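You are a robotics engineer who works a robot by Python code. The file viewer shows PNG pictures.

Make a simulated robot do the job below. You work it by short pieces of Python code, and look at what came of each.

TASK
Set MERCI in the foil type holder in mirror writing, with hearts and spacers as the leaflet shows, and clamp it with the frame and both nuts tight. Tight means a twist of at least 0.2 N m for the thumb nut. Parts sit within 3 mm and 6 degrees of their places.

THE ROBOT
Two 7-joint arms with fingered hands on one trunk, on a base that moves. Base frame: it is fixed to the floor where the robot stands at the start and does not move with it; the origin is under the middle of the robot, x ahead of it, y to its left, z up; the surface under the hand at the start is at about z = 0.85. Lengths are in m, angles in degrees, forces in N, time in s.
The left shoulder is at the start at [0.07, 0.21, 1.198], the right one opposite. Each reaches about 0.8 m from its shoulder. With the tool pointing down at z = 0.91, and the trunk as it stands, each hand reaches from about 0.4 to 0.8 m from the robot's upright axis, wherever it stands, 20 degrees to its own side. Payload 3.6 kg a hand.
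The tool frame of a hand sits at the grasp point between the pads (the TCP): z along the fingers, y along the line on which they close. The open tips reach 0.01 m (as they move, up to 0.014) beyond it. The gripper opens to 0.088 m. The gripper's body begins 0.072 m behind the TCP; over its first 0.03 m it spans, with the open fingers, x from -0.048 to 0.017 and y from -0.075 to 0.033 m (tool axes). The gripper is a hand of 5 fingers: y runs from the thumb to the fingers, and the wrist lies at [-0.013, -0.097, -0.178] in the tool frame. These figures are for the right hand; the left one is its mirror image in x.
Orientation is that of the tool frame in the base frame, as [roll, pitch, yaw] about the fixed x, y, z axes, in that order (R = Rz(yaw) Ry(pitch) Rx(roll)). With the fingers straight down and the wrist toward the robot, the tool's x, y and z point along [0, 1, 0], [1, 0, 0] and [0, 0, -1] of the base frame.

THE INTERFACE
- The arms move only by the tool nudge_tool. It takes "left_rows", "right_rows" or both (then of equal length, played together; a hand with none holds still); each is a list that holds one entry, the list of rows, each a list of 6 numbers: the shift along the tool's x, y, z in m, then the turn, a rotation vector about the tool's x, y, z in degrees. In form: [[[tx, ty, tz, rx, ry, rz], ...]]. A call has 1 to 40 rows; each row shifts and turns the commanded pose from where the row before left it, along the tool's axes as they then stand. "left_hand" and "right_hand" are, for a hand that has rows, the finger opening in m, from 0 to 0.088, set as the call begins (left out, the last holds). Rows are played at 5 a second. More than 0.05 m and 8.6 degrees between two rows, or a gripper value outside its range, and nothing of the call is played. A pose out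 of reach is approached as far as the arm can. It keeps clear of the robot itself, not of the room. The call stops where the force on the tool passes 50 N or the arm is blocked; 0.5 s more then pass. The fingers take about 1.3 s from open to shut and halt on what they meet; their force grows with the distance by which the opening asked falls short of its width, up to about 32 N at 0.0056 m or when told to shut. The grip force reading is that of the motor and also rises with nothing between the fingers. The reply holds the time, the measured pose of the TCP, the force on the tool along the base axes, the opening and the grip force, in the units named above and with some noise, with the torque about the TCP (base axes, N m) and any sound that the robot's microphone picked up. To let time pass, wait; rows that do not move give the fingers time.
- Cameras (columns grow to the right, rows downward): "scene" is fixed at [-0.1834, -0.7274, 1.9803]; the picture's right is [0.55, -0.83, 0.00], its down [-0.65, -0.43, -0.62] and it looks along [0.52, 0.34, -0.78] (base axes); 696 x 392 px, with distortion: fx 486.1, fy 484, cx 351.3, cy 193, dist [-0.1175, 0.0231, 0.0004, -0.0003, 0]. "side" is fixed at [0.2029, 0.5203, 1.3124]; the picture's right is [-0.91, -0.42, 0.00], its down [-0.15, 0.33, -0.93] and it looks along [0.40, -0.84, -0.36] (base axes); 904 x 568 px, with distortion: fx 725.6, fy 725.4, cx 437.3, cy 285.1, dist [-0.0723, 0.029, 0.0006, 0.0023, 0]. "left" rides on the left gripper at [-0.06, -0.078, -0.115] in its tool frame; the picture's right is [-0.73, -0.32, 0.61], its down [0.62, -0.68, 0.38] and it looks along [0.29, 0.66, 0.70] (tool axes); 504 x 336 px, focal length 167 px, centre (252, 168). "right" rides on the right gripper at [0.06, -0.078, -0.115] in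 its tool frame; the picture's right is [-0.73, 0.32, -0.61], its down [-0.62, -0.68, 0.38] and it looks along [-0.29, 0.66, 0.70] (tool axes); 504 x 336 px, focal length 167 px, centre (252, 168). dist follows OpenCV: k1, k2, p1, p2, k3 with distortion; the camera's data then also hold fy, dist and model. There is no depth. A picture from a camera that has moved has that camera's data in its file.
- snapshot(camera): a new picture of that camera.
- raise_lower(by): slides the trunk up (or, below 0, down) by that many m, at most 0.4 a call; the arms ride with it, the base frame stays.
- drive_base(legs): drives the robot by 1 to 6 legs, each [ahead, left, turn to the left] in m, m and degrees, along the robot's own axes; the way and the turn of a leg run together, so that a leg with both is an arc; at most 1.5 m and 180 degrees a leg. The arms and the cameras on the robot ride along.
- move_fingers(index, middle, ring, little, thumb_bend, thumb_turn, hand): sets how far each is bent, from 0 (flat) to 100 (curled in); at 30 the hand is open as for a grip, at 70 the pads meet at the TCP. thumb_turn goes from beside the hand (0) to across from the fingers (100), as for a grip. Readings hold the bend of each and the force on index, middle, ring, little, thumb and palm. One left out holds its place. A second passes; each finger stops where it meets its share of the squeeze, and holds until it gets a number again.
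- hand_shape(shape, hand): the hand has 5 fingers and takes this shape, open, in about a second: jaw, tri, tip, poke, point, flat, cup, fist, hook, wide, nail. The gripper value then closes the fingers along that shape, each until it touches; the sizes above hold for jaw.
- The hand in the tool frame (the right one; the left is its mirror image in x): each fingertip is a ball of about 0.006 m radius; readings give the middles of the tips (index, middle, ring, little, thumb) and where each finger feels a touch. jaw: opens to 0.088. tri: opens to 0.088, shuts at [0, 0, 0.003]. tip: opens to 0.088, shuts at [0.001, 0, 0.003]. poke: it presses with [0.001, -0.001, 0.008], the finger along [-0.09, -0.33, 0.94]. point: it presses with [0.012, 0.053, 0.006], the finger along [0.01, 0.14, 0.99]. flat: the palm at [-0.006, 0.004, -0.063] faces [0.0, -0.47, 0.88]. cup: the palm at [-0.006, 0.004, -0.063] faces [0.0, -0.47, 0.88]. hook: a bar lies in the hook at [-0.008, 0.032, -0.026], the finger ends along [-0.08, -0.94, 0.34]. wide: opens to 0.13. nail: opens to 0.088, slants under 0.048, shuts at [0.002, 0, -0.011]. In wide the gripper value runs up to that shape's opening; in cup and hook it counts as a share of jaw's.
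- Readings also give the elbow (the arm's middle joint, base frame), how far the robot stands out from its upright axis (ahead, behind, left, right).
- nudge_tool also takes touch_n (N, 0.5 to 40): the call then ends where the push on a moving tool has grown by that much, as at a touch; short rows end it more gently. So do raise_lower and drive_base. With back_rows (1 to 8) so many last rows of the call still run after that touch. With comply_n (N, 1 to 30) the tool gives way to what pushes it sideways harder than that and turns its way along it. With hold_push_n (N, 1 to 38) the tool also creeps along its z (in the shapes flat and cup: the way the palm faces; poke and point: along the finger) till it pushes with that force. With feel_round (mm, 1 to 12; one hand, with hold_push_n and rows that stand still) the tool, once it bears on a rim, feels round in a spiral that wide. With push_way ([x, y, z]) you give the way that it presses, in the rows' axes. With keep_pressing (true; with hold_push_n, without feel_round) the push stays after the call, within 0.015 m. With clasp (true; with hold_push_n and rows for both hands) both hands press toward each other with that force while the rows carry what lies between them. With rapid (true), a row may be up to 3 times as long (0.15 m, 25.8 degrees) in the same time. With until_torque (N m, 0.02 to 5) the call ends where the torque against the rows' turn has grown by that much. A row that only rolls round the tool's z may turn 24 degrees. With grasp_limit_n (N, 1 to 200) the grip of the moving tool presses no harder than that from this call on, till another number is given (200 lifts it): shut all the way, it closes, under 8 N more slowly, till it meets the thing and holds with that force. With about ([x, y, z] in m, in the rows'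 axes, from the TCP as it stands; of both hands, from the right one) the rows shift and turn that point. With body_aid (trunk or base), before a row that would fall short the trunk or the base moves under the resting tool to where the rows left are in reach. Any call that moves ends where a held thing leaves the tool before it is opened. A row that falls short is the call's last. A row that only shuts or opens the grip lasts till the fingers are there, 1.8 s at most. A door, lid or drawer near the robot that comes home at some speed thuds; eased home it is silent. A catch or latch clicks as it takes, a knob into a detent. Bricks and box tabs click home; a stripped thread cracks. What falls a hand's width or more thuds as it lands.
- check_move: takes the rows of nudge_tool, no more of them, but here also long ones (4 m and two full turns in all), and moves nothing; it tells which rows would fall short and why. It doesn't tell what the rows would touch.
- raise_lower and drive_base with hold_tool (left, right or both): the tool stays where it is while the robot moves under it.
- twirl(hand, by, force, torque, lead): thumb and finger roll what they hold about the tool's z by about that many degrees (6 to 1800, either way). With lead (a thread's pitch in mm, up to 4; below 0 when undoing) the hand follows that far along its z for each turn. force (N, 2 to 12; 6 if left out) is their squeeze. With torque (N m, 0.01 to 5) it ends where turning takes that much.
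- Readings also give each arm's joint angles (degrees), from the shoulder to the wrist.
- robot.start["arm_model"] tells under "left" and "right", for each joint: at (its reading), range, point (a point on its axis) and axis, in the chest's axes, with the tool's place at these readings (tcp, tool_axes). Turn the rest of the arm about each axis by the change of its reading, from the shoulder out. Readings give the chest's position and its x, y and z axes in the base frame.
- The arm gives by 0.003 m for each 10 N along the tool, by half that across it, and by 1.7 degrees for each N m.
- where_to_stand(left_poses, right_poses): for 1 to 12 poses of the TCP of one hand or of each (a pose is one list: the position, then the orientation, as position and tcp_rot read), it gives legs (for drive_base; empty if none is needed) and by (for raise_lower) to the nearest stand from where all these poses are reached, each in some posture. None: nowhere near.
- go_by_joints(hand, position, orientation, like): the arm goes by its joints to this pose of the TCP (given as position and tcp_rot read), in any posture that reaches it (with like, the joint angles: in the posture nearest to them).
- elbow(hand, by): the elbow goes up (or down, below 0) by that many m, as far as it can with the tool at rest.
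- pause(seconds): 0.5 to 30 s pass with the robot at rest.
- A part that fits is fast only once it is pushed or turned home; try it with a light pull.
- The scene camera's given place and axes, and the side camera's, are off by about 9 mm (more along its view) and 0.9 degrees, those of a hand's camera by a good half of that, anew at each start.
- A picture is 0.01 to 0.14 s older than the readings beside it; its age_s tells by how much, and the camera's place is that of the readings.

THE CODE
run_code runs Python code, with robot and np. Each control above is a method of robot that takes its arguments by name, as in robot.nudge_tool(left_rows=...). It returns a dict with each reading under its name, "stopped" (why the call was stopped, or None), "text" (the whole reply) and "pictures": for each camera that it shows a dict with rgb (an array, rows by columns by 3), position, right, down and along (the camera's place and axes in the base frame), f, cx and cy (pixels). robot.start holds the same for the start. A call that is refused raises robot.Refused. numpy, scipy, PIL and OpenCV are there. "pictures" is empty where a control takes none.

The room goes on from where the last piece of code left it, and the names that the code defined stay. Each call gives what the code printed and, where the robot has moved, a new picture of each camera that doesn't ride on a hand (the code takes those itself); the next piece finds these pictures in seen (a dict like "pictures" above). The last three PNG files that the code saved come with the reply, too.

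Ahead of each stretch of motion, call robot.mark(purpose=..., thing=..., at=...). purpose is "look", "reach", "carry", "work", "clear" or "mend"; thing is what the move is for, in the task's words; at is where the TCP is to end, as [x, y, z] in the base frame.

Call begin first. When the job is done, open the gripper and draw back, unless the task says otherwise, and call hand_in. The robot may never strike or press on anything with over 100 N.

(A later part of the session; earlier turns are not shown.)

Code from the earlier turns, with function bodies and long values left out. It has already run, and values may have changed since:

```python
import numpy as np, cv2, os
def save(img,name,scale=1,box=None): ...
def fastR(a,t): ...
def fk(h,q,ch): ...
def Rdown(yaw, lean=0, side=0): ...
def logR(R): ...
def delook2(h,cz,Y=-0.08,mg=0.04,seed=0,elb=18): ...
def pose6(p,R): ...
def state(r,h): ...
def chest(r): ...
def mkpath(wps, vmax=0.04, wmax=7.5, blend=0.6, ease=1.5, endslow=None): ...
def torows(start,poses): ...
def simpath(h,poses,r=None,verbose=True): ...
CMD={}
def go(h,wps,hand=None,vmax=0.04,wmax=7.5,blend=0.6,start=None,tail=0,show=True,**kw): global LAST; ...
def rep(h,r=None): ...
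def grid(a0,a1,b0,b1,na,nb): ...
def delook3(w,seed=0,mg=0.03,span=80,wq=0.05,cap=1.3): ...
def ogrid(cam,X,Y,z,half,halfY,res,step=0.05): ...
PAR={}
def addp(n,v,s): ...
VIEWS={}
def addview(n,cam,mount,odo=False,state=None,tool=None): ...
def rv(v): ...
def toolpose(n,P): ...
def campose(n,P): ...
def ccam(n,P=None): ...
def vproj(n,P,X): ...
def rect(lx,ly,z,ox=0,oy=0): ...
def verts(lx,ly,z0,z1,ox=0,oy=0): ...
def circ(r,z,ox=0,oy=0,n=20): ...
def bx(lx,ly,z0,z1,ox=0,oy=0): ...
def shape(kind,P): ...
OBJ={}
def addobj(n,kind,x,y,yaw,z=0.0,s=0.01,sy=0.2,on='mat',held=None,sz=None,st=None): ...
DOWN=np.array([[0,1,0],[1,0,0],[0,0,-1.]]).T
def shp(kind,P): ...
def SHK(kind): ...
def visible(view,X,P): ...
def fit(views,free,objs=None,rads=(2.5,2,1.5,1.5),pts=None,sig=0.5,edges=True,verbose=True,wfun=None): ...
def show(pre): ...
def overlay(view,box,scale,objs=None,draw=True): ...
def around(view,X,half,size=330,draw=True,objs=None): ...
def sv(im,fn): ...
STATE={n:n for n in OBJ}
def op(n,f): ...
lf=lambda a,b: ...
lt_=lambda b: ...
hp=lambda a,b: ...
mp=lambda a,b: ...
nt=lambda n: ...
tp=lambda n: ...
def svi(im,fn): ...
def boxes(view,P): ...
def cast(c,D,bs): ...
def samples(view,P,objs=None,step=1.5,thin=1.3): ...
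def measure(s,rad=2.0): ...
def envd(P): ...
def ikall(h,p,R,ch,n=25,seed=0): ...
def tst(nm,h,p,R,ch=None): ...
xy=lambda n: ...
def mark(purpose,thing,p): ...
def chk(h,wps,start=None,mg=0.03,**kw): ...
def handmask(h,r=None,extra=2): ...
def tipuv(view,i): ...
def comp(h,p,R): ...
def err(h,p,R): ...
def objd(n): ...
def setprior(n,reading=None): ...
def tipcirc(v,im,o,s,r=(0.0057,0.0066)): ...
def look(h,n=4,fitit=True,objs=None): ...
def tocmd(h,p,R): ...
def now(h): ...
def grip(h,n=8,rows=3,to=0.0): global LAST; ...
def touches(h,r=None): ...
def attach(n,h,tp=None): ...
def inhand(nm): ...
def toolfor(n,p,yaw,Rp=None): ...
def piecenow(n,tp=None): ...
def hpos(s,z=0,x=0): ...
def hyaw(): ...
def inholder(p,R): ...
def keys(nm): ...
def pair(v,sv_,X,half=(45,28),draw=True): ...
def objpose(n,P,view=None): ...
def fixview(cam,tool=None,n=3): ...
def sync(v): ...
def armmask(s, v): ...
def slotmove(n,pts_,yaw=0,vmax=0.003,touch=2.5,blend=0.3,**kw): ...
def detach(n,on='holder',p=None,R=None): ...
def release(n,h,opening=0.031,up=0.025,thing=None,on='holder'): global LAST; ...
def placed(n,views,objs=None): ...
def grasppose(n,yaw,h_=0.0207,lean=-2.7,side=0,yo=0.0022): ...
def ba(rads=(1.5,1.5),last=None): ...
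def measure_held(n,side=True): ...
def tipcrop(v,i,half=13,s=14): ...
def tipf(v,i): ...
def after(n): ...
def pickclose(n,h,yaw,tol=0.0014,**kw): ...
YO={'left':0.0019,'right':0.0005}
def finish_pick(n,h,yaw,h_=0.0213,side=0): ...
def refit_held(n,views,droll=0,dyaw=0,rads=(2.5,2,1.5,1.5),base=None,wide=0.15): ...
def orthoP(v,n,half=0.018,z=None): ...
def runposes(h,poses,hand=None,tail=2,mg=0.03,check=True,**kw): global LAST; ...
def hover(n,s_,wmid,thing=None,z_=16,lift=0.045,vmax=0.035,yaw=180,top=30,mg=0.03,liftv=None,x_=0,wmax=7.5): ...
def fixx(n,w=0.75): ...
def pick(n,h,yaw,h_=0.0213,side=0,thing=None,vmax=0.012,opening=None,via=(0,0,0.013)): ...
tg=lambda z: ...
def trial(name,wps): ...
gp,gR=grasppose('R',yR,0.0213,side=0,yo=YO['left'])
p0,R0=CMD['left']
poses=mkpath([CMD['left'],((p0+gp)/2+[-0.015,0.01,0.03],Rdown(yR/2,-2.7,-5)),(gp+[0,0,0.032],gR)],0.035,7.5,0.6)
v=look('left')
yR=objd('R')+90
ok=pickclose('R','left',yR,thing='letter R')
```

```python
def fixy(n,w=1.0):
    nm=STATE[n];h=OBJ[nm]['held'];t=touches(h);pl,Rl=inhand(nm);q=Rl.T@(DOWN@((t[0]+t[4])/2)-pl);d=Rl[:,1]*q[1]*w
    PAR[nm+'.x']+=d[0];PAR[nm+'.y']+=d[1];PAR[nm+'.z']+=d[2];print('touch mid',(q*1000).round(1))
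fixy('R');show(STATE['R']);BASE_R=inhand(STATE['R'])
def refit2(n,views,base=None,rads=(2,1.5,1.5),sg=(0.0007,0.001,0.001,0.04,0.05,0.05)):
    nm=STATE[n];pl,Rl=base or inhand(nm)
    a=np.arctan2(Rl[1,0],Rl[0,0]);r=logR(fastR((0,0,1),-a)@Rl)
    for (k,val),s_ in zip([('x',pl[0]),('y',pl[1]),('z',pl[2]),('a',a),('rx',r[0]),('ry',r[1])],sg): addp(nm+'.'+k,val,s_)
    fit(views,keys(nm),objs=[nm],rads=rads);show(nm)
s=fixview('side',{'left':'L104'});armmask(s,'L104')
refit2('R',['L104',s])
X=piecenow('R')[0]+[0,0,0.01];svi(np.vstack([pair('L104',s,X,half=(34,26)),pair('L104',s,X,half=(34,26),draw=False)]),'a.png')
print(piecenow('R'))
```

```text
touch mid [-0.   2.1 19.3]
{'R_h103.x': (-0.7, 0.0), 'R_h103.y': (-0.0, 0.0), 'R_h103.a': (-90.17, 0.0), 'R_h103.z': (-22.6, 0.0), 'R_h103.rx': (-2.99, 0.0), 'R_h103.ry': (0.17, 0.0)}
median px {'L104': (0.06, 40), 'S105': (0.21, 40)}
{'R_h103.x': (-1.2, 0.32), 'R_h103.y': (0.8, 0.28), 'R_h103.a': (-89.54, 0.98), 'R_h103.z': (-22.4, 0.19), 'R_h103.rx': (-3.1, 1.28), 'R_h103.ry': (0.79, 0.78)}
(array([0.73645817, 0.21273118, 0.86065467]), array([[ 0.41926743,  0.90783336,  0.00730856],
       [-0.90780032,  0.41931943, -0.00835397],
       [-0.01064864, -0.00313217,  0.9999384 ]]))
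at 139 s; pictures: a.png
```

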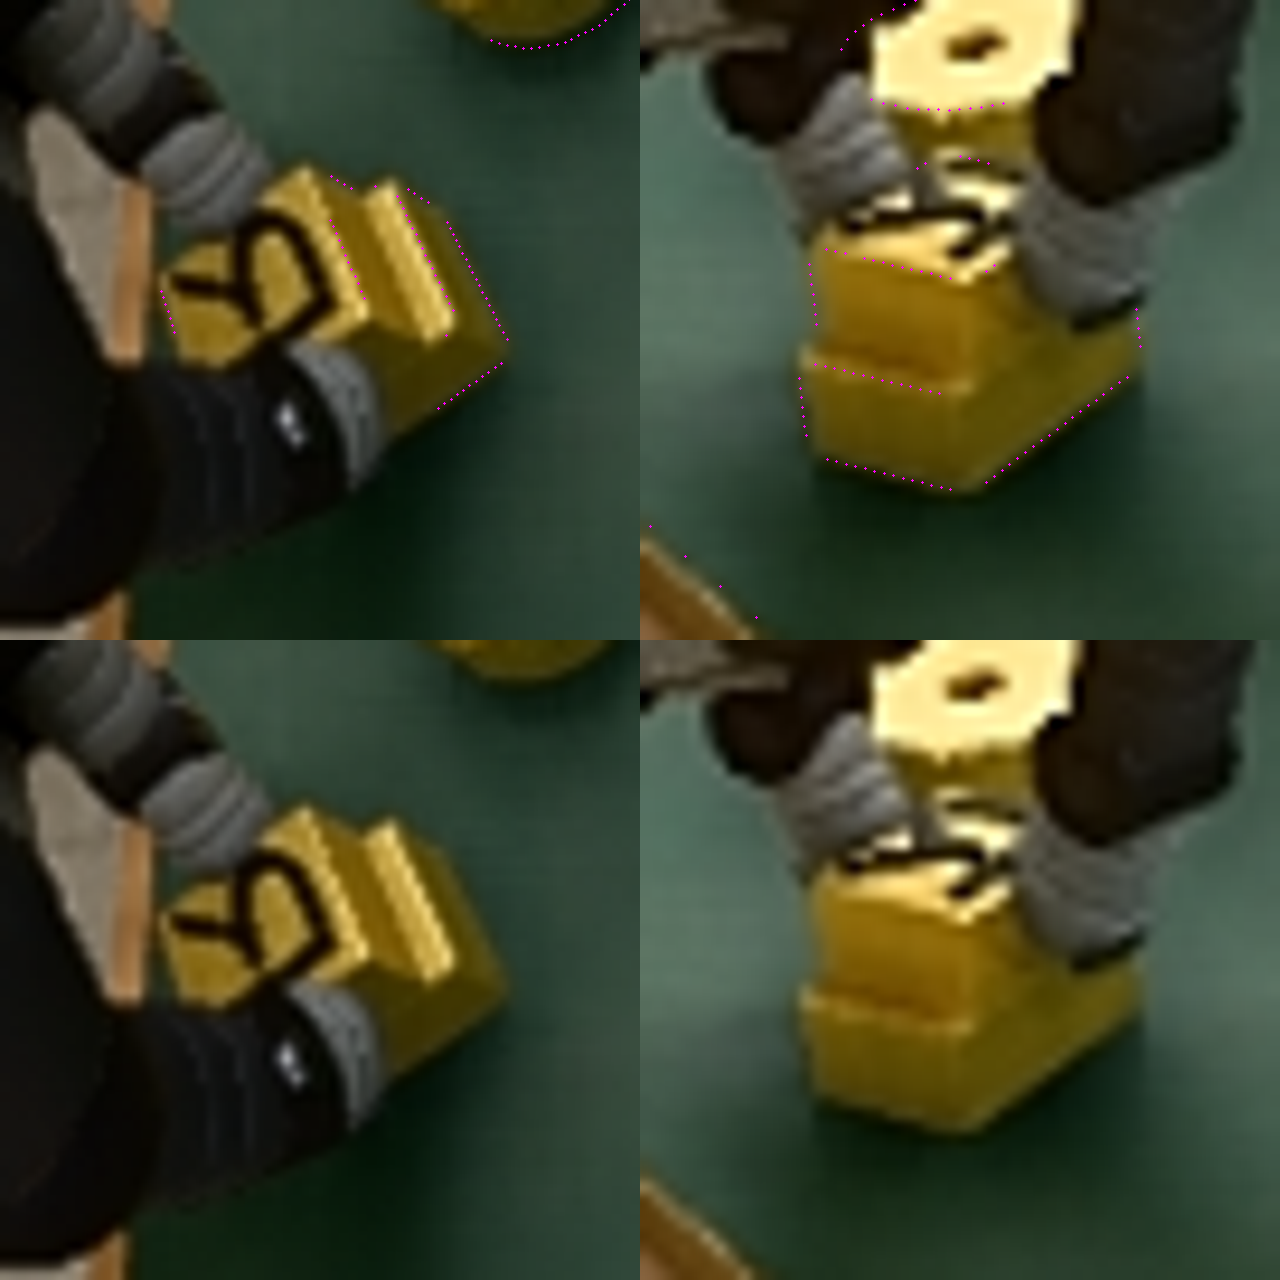

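```python
BASE_R=inhand(STATE['R'])
p0,R0_=now('left');tgt=toolfor('R',hpos(0.0125,0.030),hyaw()+180);print(tgt[0],np.degrees(np.arctan2(tgt[1][1,1],tgt[1][0,1])))
mid=((p0+tgt[0])/2*[1,1,0]+[0,0,0.935],Rdown(-33,-2.7,0))
vs=hover('R',12.5,[mid],thing='letter R',lift=0.035,liftv=[[-0.004,-0.002,0.035]])
refit2('R',list(vs),base=BASE_R,sg=(0.0005,0.0006,0.0006,0.03,0.04,0.04));print(inholder(*piecenow('R')))
```

```text
[ 0.58596807 -0.0047577   0.92528306] -90.8427845040521
min clear 0.06 at 8 of 21 max err 0.0004 q end [  88.   44. -107.  103.  116.  -41.  -49.]
left t 143.6 stop None p [ 0.5866 -0.0052  0.9101] yaw -90.6 z [-0.022 -0.05  -0.999] F [ 0.4  0.5 -1. ] T [-0.02, 0.0, -0.01] gap 0.0155 ff [7.2, 0.0, 0.1, 0.0, 7.4, 0.1] q [  88.   45. -108.  104.  115.  -41.  -48.]
    ["left joints allow a turn about the tool's z of: [110.0, -20.0]"]
   touch [array([0.    , 0.0101, 0.0027]), None, None, None, array([ 0.    , -0.0092,  0.003 ])] mean F [0.21, -0.01, -1.0]
median px {'L106': (0.17, 554)}
L106 tool [585.7  -5.6 910. ] z [-0.024 -0.053 -0.998] yaw -90.6 vs cmd [-0.8 -0.1  0. ] vs read [-0.9 -0.4 -0.1] sd [np.float64(0.08), np.float64(0.08), np.float64(0.16)]
before x -0.5 s 11.6 z 14.7 yaw -179.8 up [ 0.6 -0. ]
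median px {'L106': (0.17, 31), 'S107': (0.14, 26)}
{'R_h103.x': (-0.8, 0.48), 'R_h103.y': (1.1, 0.32), 'R_h103.a': (-88.44, 1.24), 'R_h103.z': (-22.8, 0.32), 'R_h103.rx': (-3.61, 1.54), 'R_h103.ry': (1.42, 0.85)}
    x -0.2 s 11.3 z 14.4 yaw -178.7 up [-0.  -0.6]
median px {'L106': (0.19, 33), 'S107': (0.17, 26)}
{'R_h103.x': (-1.0, 0.35), 'R_h103.y': (0.9, 0.27), 'R_h103.a': (-88.7, 1.02), 'R_h103.z': (-22.6, 0.27), 'R_h103.rx': (-3.61, 1.4), 'R_h103.ry': (1.23, 0.78)}
x -0.4 s 11.4 z 14.5 yaw -178.9 up [ 0.2 -0.6]
at 144 s; pictures: scene, side, a.png
```

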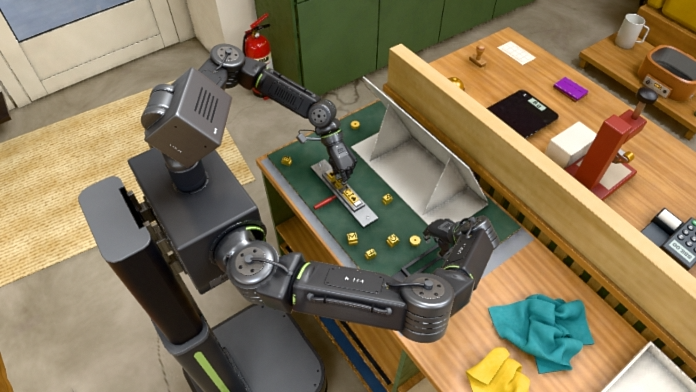

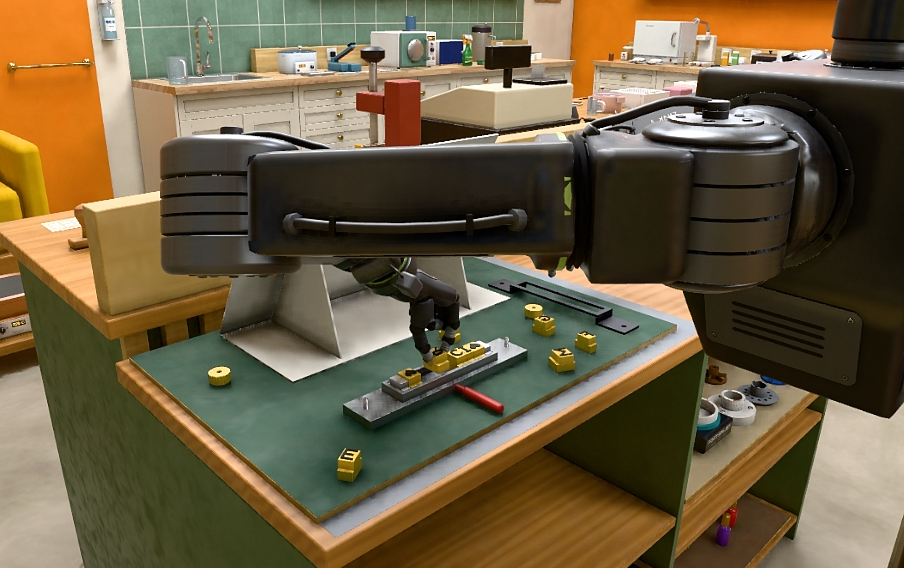

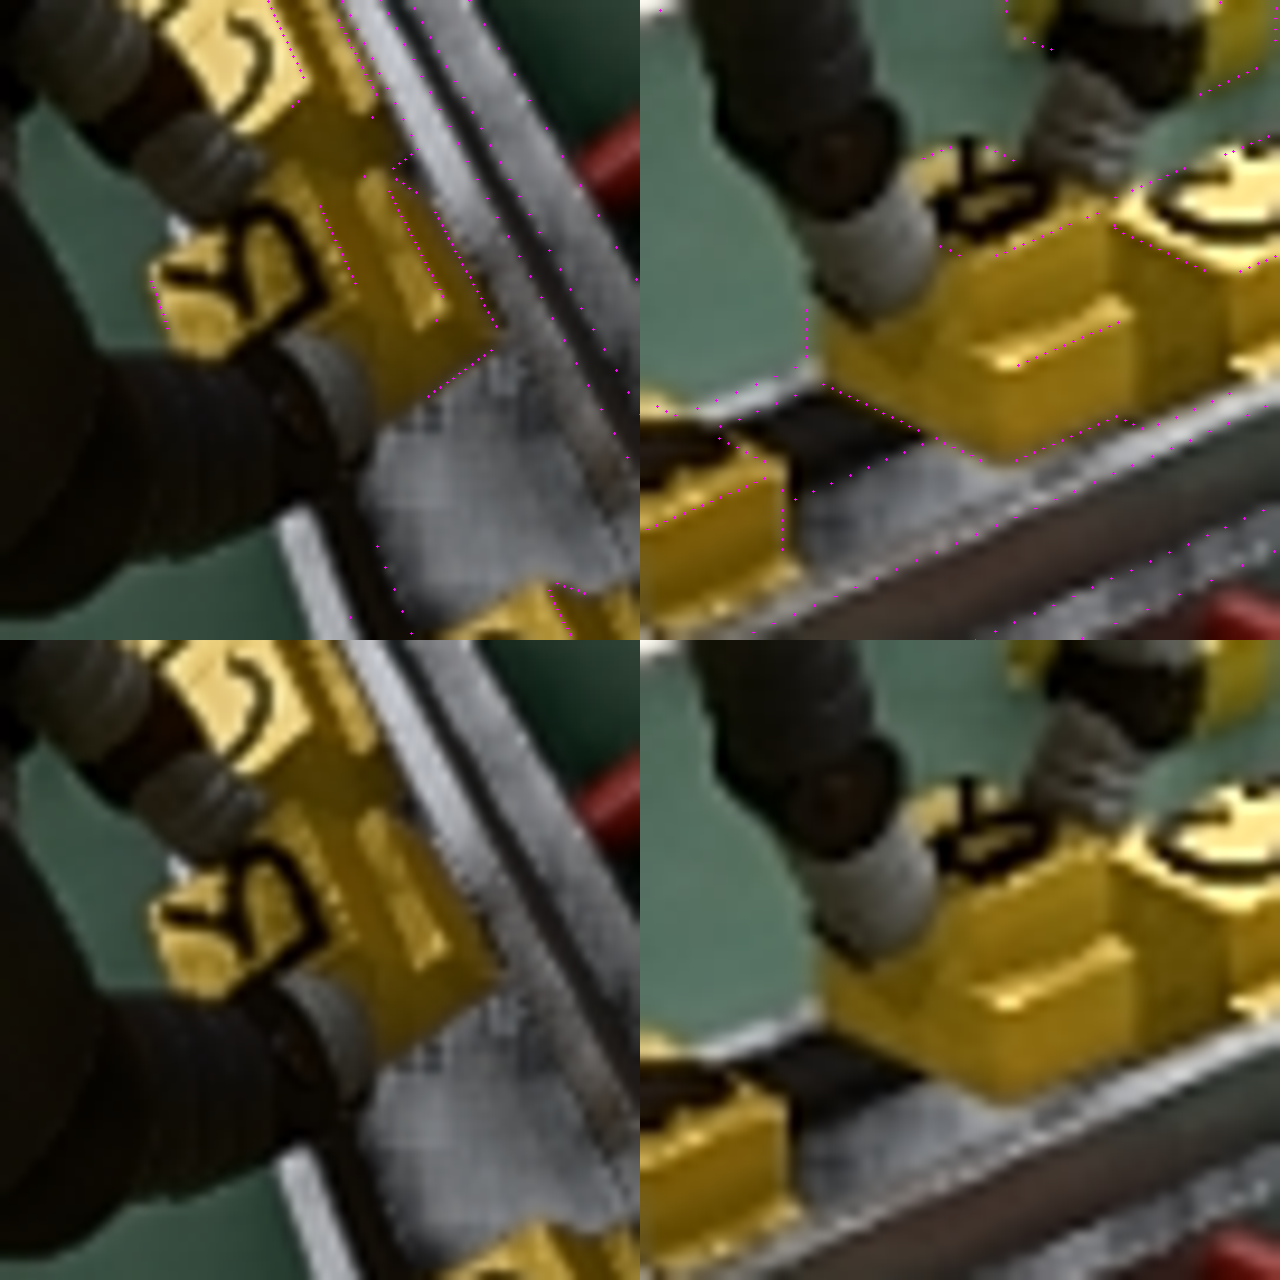

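```python
mark('carry','letter R',toolfor('R',hpos(0.0115,0.0),hyaw()+180)[0])
r=slotmove('R',[(0,11.5,13),(0,11.5,6),(0,11.5,0.0)],yaw=180,vmax=.0028,touch=4,tail=2)
vs=after('R')
```

```text
left t 145.5 stop None p [ 0.5876 -0.0061  0.8971] yaw -91.5 z [-0.023 -0.059 -0.998] F [-1.5 -0.   0.7] T [0.03, 0.0, 0.02] gap 0.0155 ff [7.9, 0.0, 0.1, 0.0, 7.5, 0.0] q [  85.   44. -107.  102.  116.  -41.  -52.]
    ["left joints allow a turn about the tool's z of: [120.0, -20.0]"]
   touch [array([-0.0002,  0.0097,  0.0029]), None, None, None, array([-0.0004, -0.0095,  0.0031])]
median px {'L108': (0.19, 564)}
L108 tool [587.4  -4.8 896.8] z [-0.024 -0.064 -0.998] yaw -91.6 vs cmd [0.6 0.5 1.4] vs read [-0.2  1.3 -0.3] sd [np.float64(0.07), np.float64(0.07), np.float64(0.14)]
x 1.4 s 12.1 z 1.3 yaw -179.9 up [0.1 0. ]
at 146 s; pictures: scene, side, a.png
```

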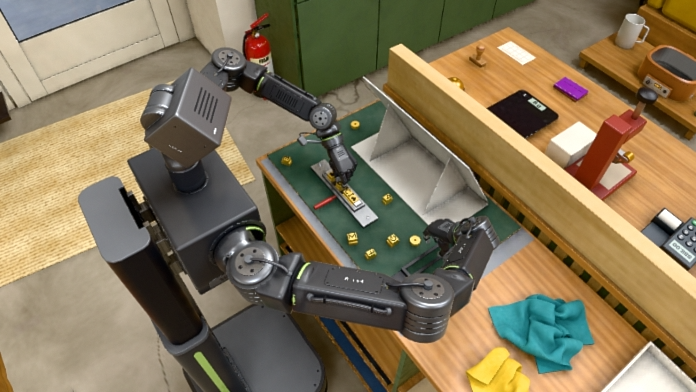

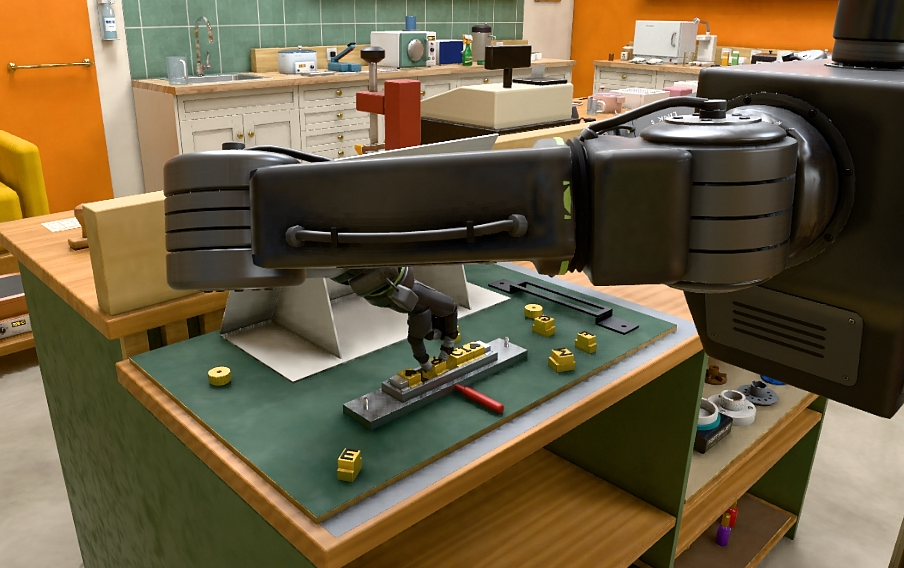

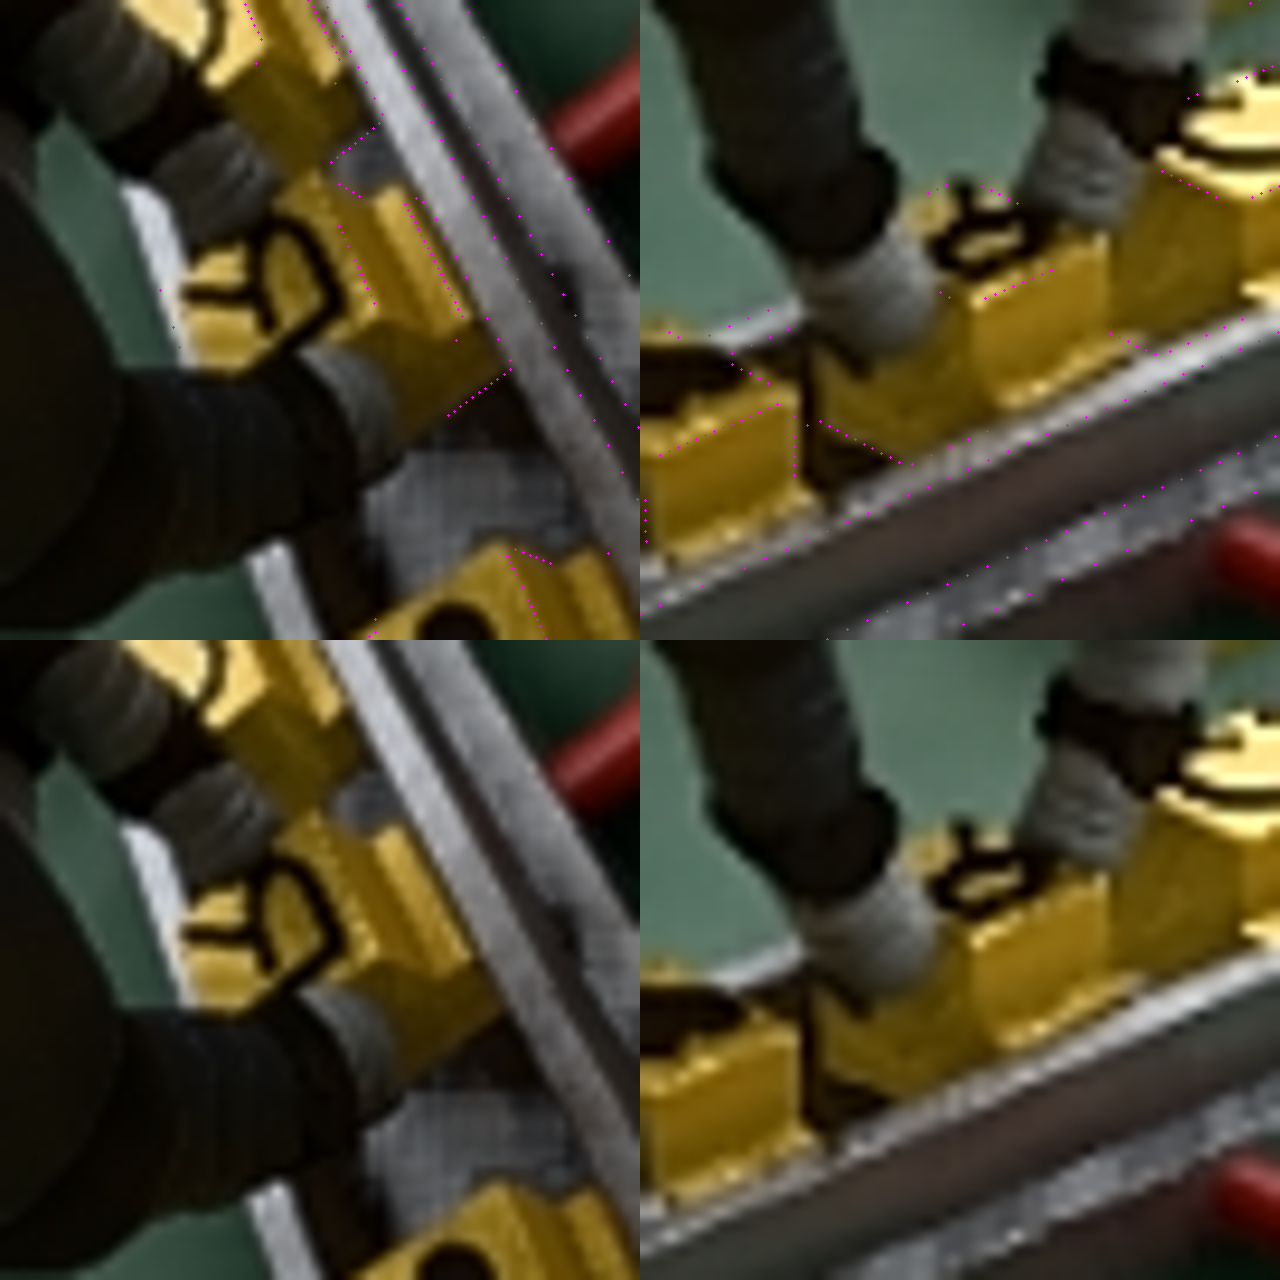

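```python
refit2('R',list(vs),base=BASE_R,sg=(0.0005,0.001,0.001,0.04,0.04,0.1));print(inholder(*piecenow('R')))
nm=release('R','left',opening=0.024,up=0.028,thing='letter R')
v=look('left');s=fixview('side',{'left':v});armmask(s,v)
placed('R',[v,s],['C','heart1'])
X=hpos(0.012,0.015);svi(np.vstack([pair(v,s,X,half=(45,34)),pair(v,s,X,half=(45,34),draw=False)]),'a.png')
```

```text
median px {'L108': (0.12, 17), 'S109': (0.33, 12)}
{'R_h103.x': (-0.7, 0.42), 'R_h103.y': (0.2, 0.48), 'R_h103.a': (-88.11, 1.4), 'R_h103.z': (-22.4, 0.61), 'R_h103.rx': (-3.33, 1.33), 'R_h103.ry': (0.52, 1.52)}
x 0.6 s 11.8 z 1.6 yaw -179.4 up [0.9 0.3]
left t 147.6 stop None p [ 0.5883 -0.0033  0.9228] yaw -91.5 z [-0.023 -0.059 -0.998] F [ 0.  -0.1 -0.6] T [0.02, -0.02, 0.01] gap 0.0237 ff [0.1, 0.1, 0.1, 0.0, 0.0, 0.0] q [  88.   46. -105.  104.  116.  -43.  -50.]
    ["left joints allow a turn about the tool's z of: [90.0, -20.0]"]
median px {'L111': (0.16, 618)}
L111 tool [587.7  -4.  922.2] z [-0.024 -0.064 -0.998] yaw -91.6 vs cmd [ 0.8  1.2 -1.2] vs read [-0.6 -0.7 -0.6] sd [np.float64(0.08), np.float64(0.08), np.float64(0.17)]
median px {'L111': (0.1, 65), 'S112': (0.3, 74)}
R x 0.5 s 11.1 z -0.0 yaw -177.7 up [0. 0.] sd 0.14
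C x 0.7 s -25.1 z -0.0 yaw -179.8 up [0. 0.] sd 0.23
heart1 x 0.6 s 54.5 z -0.0 yaw -178.4 up [0. 0.] sd 0.24
at 148 s; pictures: scene, side, a.png
```

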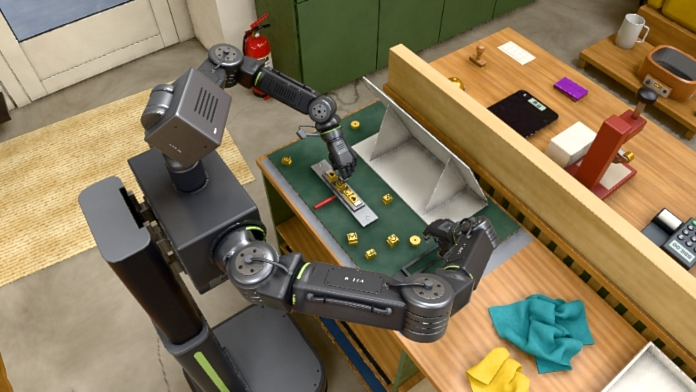

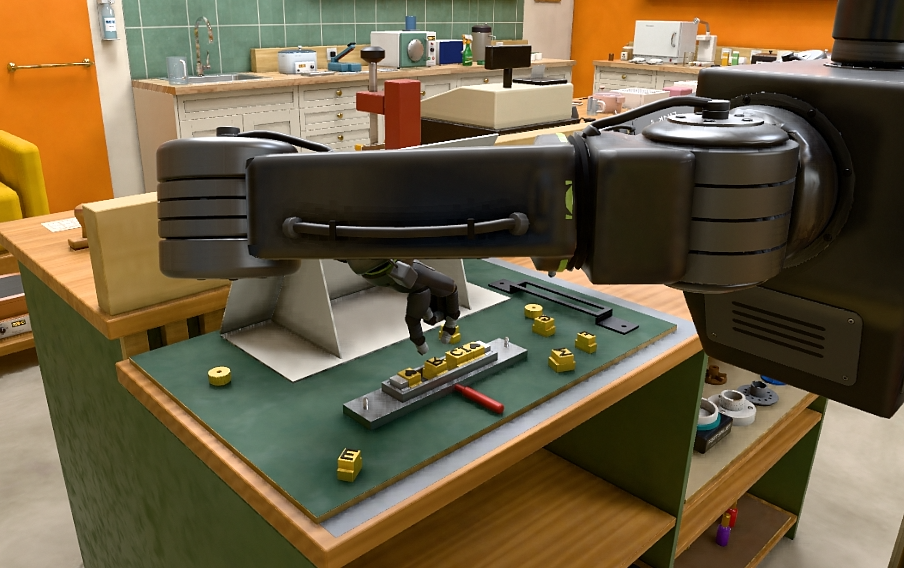

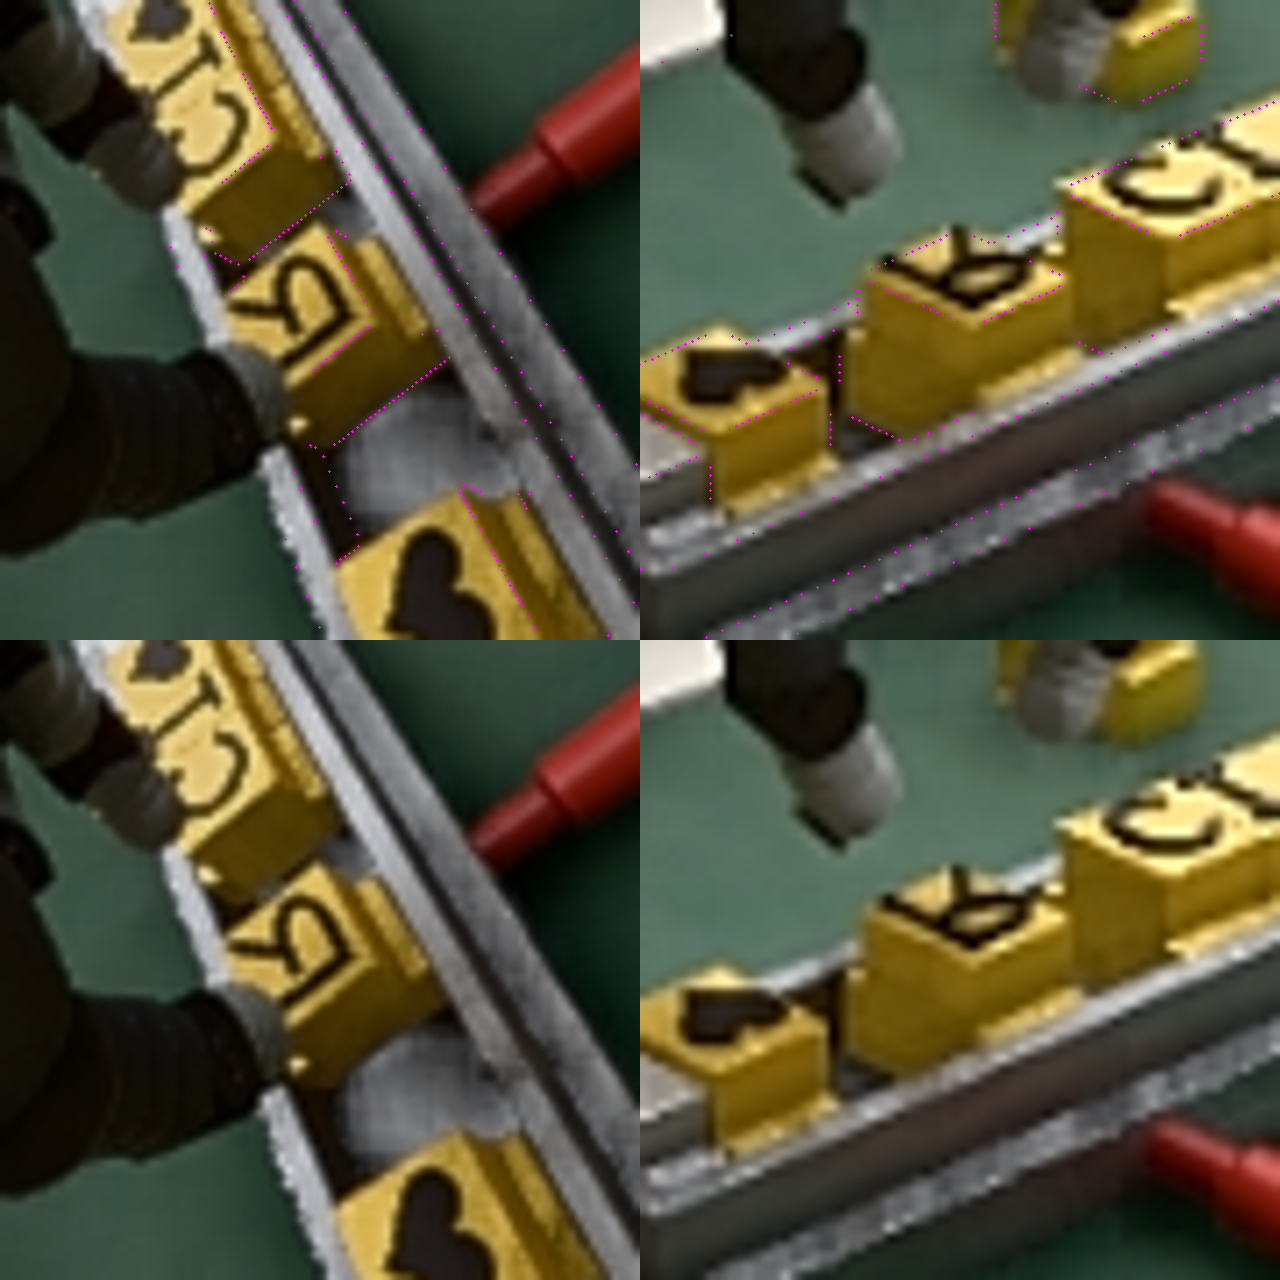

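```python
yE=objd('E')-180
gp,gR=grasppose('E',yE,0.0213,side=0,yo=YO['left'])
mark('reach','letter E',gp)
p0,R0=CMD['left']
poses=mkpath([CMD['left'],((p0+gp)/2*[1,1,0]+[0,0,0.925],Rdown((yE-91)/2,-2.7,0)),(gp+[0,0,0.032],gR)],0.035,7.5,0.6)
r=runposes('left',poses,hand=0.036,tail=2)
v=look('left');ba();show('E')
print((now('left')[0]-gp)*1000)
svi(np.hstack([orthoP(v,'E'),cv2.resize(overlay(v,(200,150,320,270),3),(360,360))]),'a.png')
```

```text
min clear 0.104 at 0 of 8 max err 0.0002 q end [  94.   88. -117.  126.   95.  -35.  -28.]
left t 150.4 stop None p [0.5166 0.1826 0.9133] yaw -57.1 z [ 0.028 -0.044 -0.999] F [0.2 0.6 0.2] T [0.01, -0.01, 0.01] gap 0.0345 ff [0.1, 0.0, 0.1, 0.0, 0.0, 0.0] q [  93.   88. -116.  126.   95.  -34.  -29.]
    ["left joints allow a turn about the tool's z of: [180.0, -80.0]"]
median px {'L113': (0.22, 574)}
L113 tool [516.  182.4 913. ] z [ 0.028 -0.047 -0.999] yaw -57.2 vs cmd [ 0.7 -0.2 -1. ] vs read [-0.6 -0.3 -0.3] sd [np.float64(0.2), np.float64(0.15), np.float64(0.24)]
{'E.x': (514.4, 0.24), 'E.y': (183.9, 0.25), 'E.a': (122.83, 0.76)}
[ 0.84788404 -0.10344092 31.04430075]
at 150 s; pictures: scene, side, a.png
```

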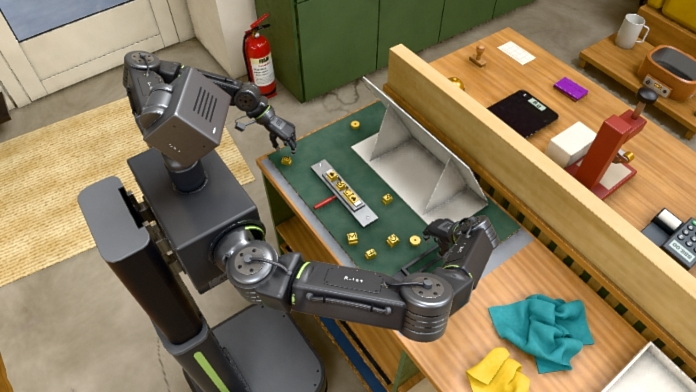

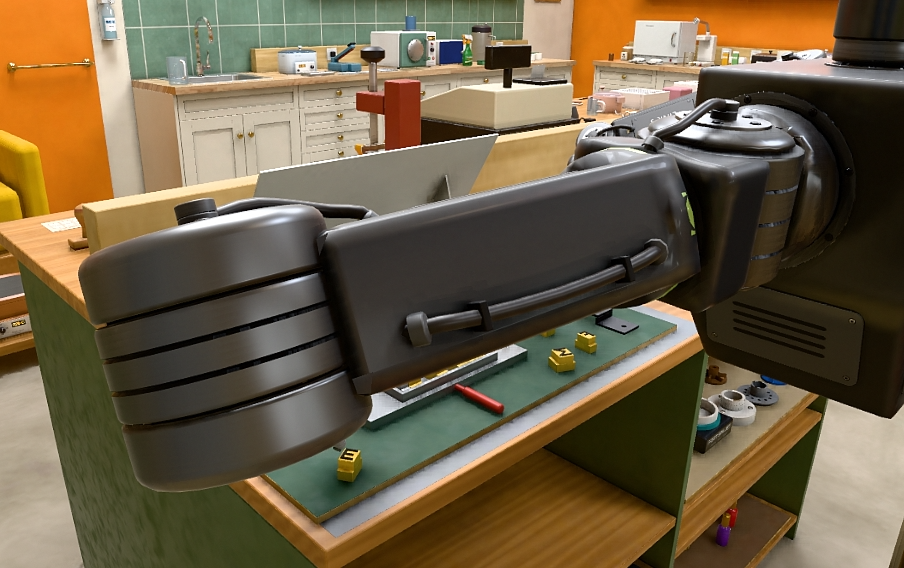

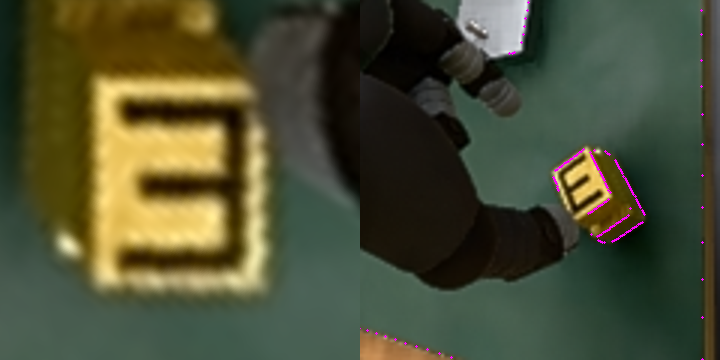

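```python
yE=objd('E')-180
ok=pickclose('E','left',yE,thing='letter E');print(ok)
```

```text
min clear 0.208 at 3 of 4 max err 0.0003 q end [  89.   85. -118.  124.   92.  -29.  -28.]
left t 151.7 stop None p [0.5153 0.1839 0.8819] yaw -57.2 z [ 0.024 -0.034 -0.999] F [-0.2  0.6 -0.1] T [0.0, -0.03, 0.01] gap 0.0345 ff [0.0, 0.0, 0.1, 0.0, 0.0, 0.0] q [  89.   85. -118.  124.   92.  -29.  -29.]
    ["left joints allow a turn about the tool's z of: [180.0, 0.0]"]
median px {'L114': (0.22, 548)}
L114 tool [515.5 182.3 881.9] z [ 0.023 -0.035 -0.999] yaw -57.1 vs cmd [ 0.9 -0.2 -0.9] vs read [ 0.2 -1.6 -0. ] sd [np.float64(0.19), np.float64(0.13), np.float64(0.19)]
   grasp error mm (tool axes) [ 0.   0.2 -0. ] world [ 0.1 -0.1  0. ]
left t 154.0 stop None p [0.5154 0.1841 0.8818] yaw -57.2 z [ 0.024 -0.034 -0.999] F [ 0.6 -0.3  0.1] T [-0.02, 0.01, 0.0] gap 0.0163 ff [6.9, 0.0, 0.0, 0.1, 7.0, 0.1] q [  89.   85. -118.  124.   92.  -30.  -29.]
    ["left joints allow a turn about the tool's z of: [180.0, 0.0]"]
   tips [-0.0012, 0.013, 0.0036] [-0.0003, -0.0162, 0.0017] grip 8.5 mean [0.02, -0.01, 0.07]
   touch mid in piece frame mm [-1.2  0.8 18.3] span 20.2
{'E_h115.x': (-1.6, 0.0), 'E_h115.y': (-0.0, 0.0), 'E_h115.a': (179.96, 0.0), 'E_h115.z': (-21.4, 0.0), 'E_h115.rx': (0.02, 0.0), 'E_h115.ry': (-2.43, 0.0)}
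median px {'L116': (0.22, 500)}
L116 tool [515.7 182.8 881.8] z [ 0.023 -0.035 -0.999] yaw -57.1 vs cmd [ 1.2  0.2 -1. ] vs read [ 0.3 -1.4 -0. ] sd [np.float64(0.26), np.float64(0.15), np.float64(0.19)]
True
at 154 s; pictures: scene, side, g.png
```

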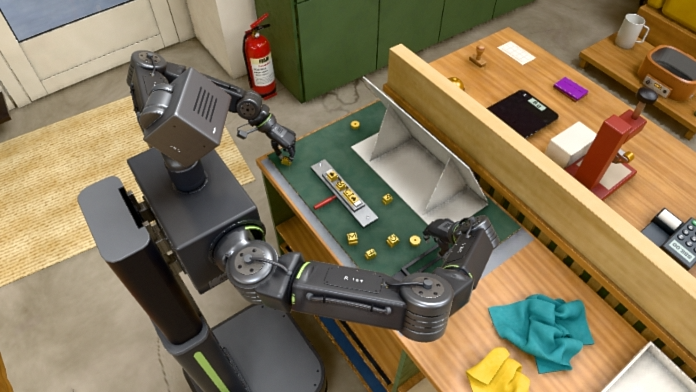

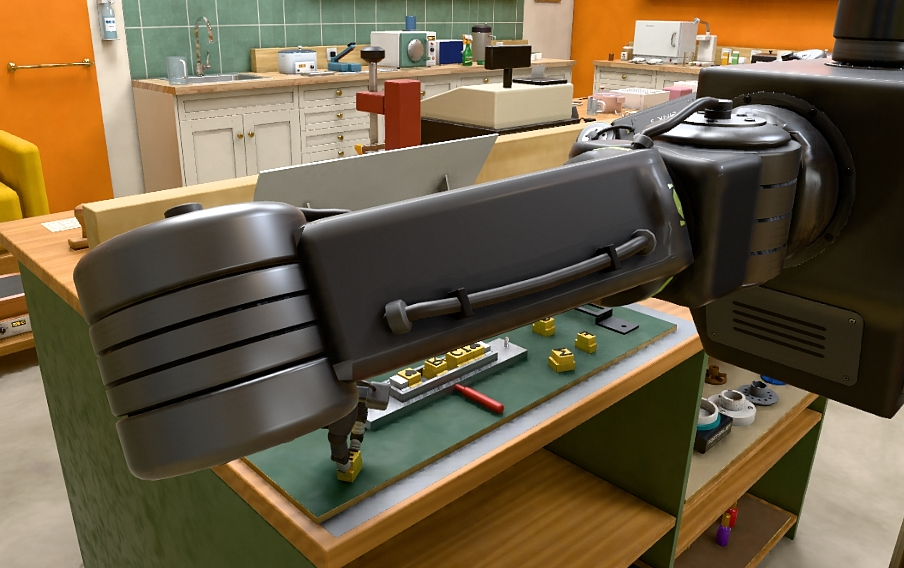

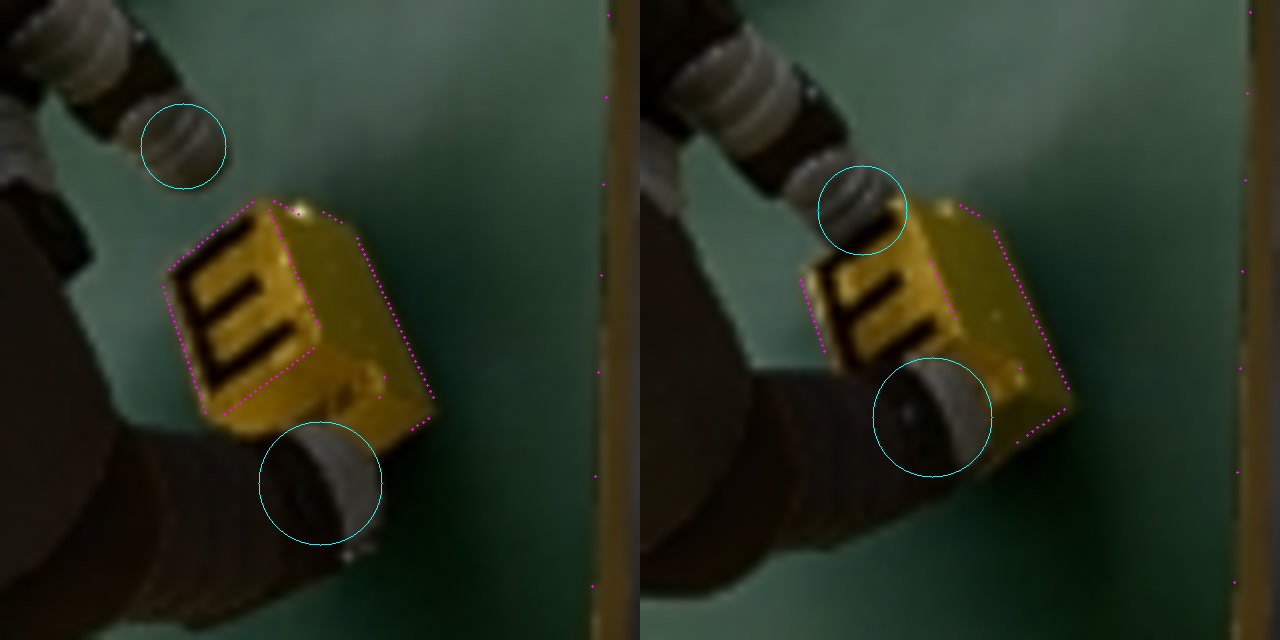

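```python
p0,R0_=now('left');tgt=toolfor('E',hpos(0.033,0.034),hyaw()+180)
mid=((p0+tgt[0])/2*[1,1,0]+[0,0,0.936],Rdown(-28,-2.7,0))
vs=hover('E',33,[mid],thing='letter E',z_=25,top=35,liftv=[[0.002,-0.002,0.035]])
fixx('E')
```

```text
min clear 0.11 at 12 of 13 max err 0.0003 q end [  83.   41. -104.  128.   34.  -80.   96.]
left t 158.4 stop None p [0.5885 0.0146 0.9183] yaw -0.6 z [ 0.045  0.001 -0.999] F [ 0.   0.  -0.4] T [0.0, 0.0, 0.0] gap 0.0179 ff [7.6, 0.1, 0.1, 0.0, 7.5, 0.0] q [  91.   40. -114.  128.   35.  -76.  102.]
    ["left joints allow a turn about the tool's z of: [60.0, -100.0]"]
   touch [array([0.0002, 0.0099, 0.0033]), None, None, None, array([-0.0015, -0.0111,  0.0023])] mean F [-0.03, 0.21, -0.8]
median px {'L117': (0.13, 493)}
L117 tool [588.2  14.4 918.4] z [ 0.049  0.001 -0.999] yaw -0.5 vs cmd [ 2.  -1.1 -1.8] vs read [-0.3 -0.1  0.1] sd [np.float64(0.11), np.float64(0.1), np.float64(0.17)]
before x 0.9 s 31.7 z 24.2 yaw 179.9 up [-0.4 -0.1]
median px {'L117': (0.15, 23), 'S118': (0.22, 20)}
{'E_h115.x': (-2.3, 0.6), 'E_h115.y': (-0.4, 0.26), 'E_h115.a': (180.16, 1.43), 'E_h115.z': (-21.8, 0.22), 'E_h115.rx': (0.36, 0.76), 'E_h115.ry': (-1.61, 1.59)}
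    x 0.2 s 31.3 z 23.7 yaw -179.9 up [-1.2  0.3]
touch mid [-1.2  0.4 19. ] -> x 1.1 s 31.3 z 23.7 yaw -179.9 up [-1.2  0.3]
at 158 s; pictures: scene, side, a.png
```

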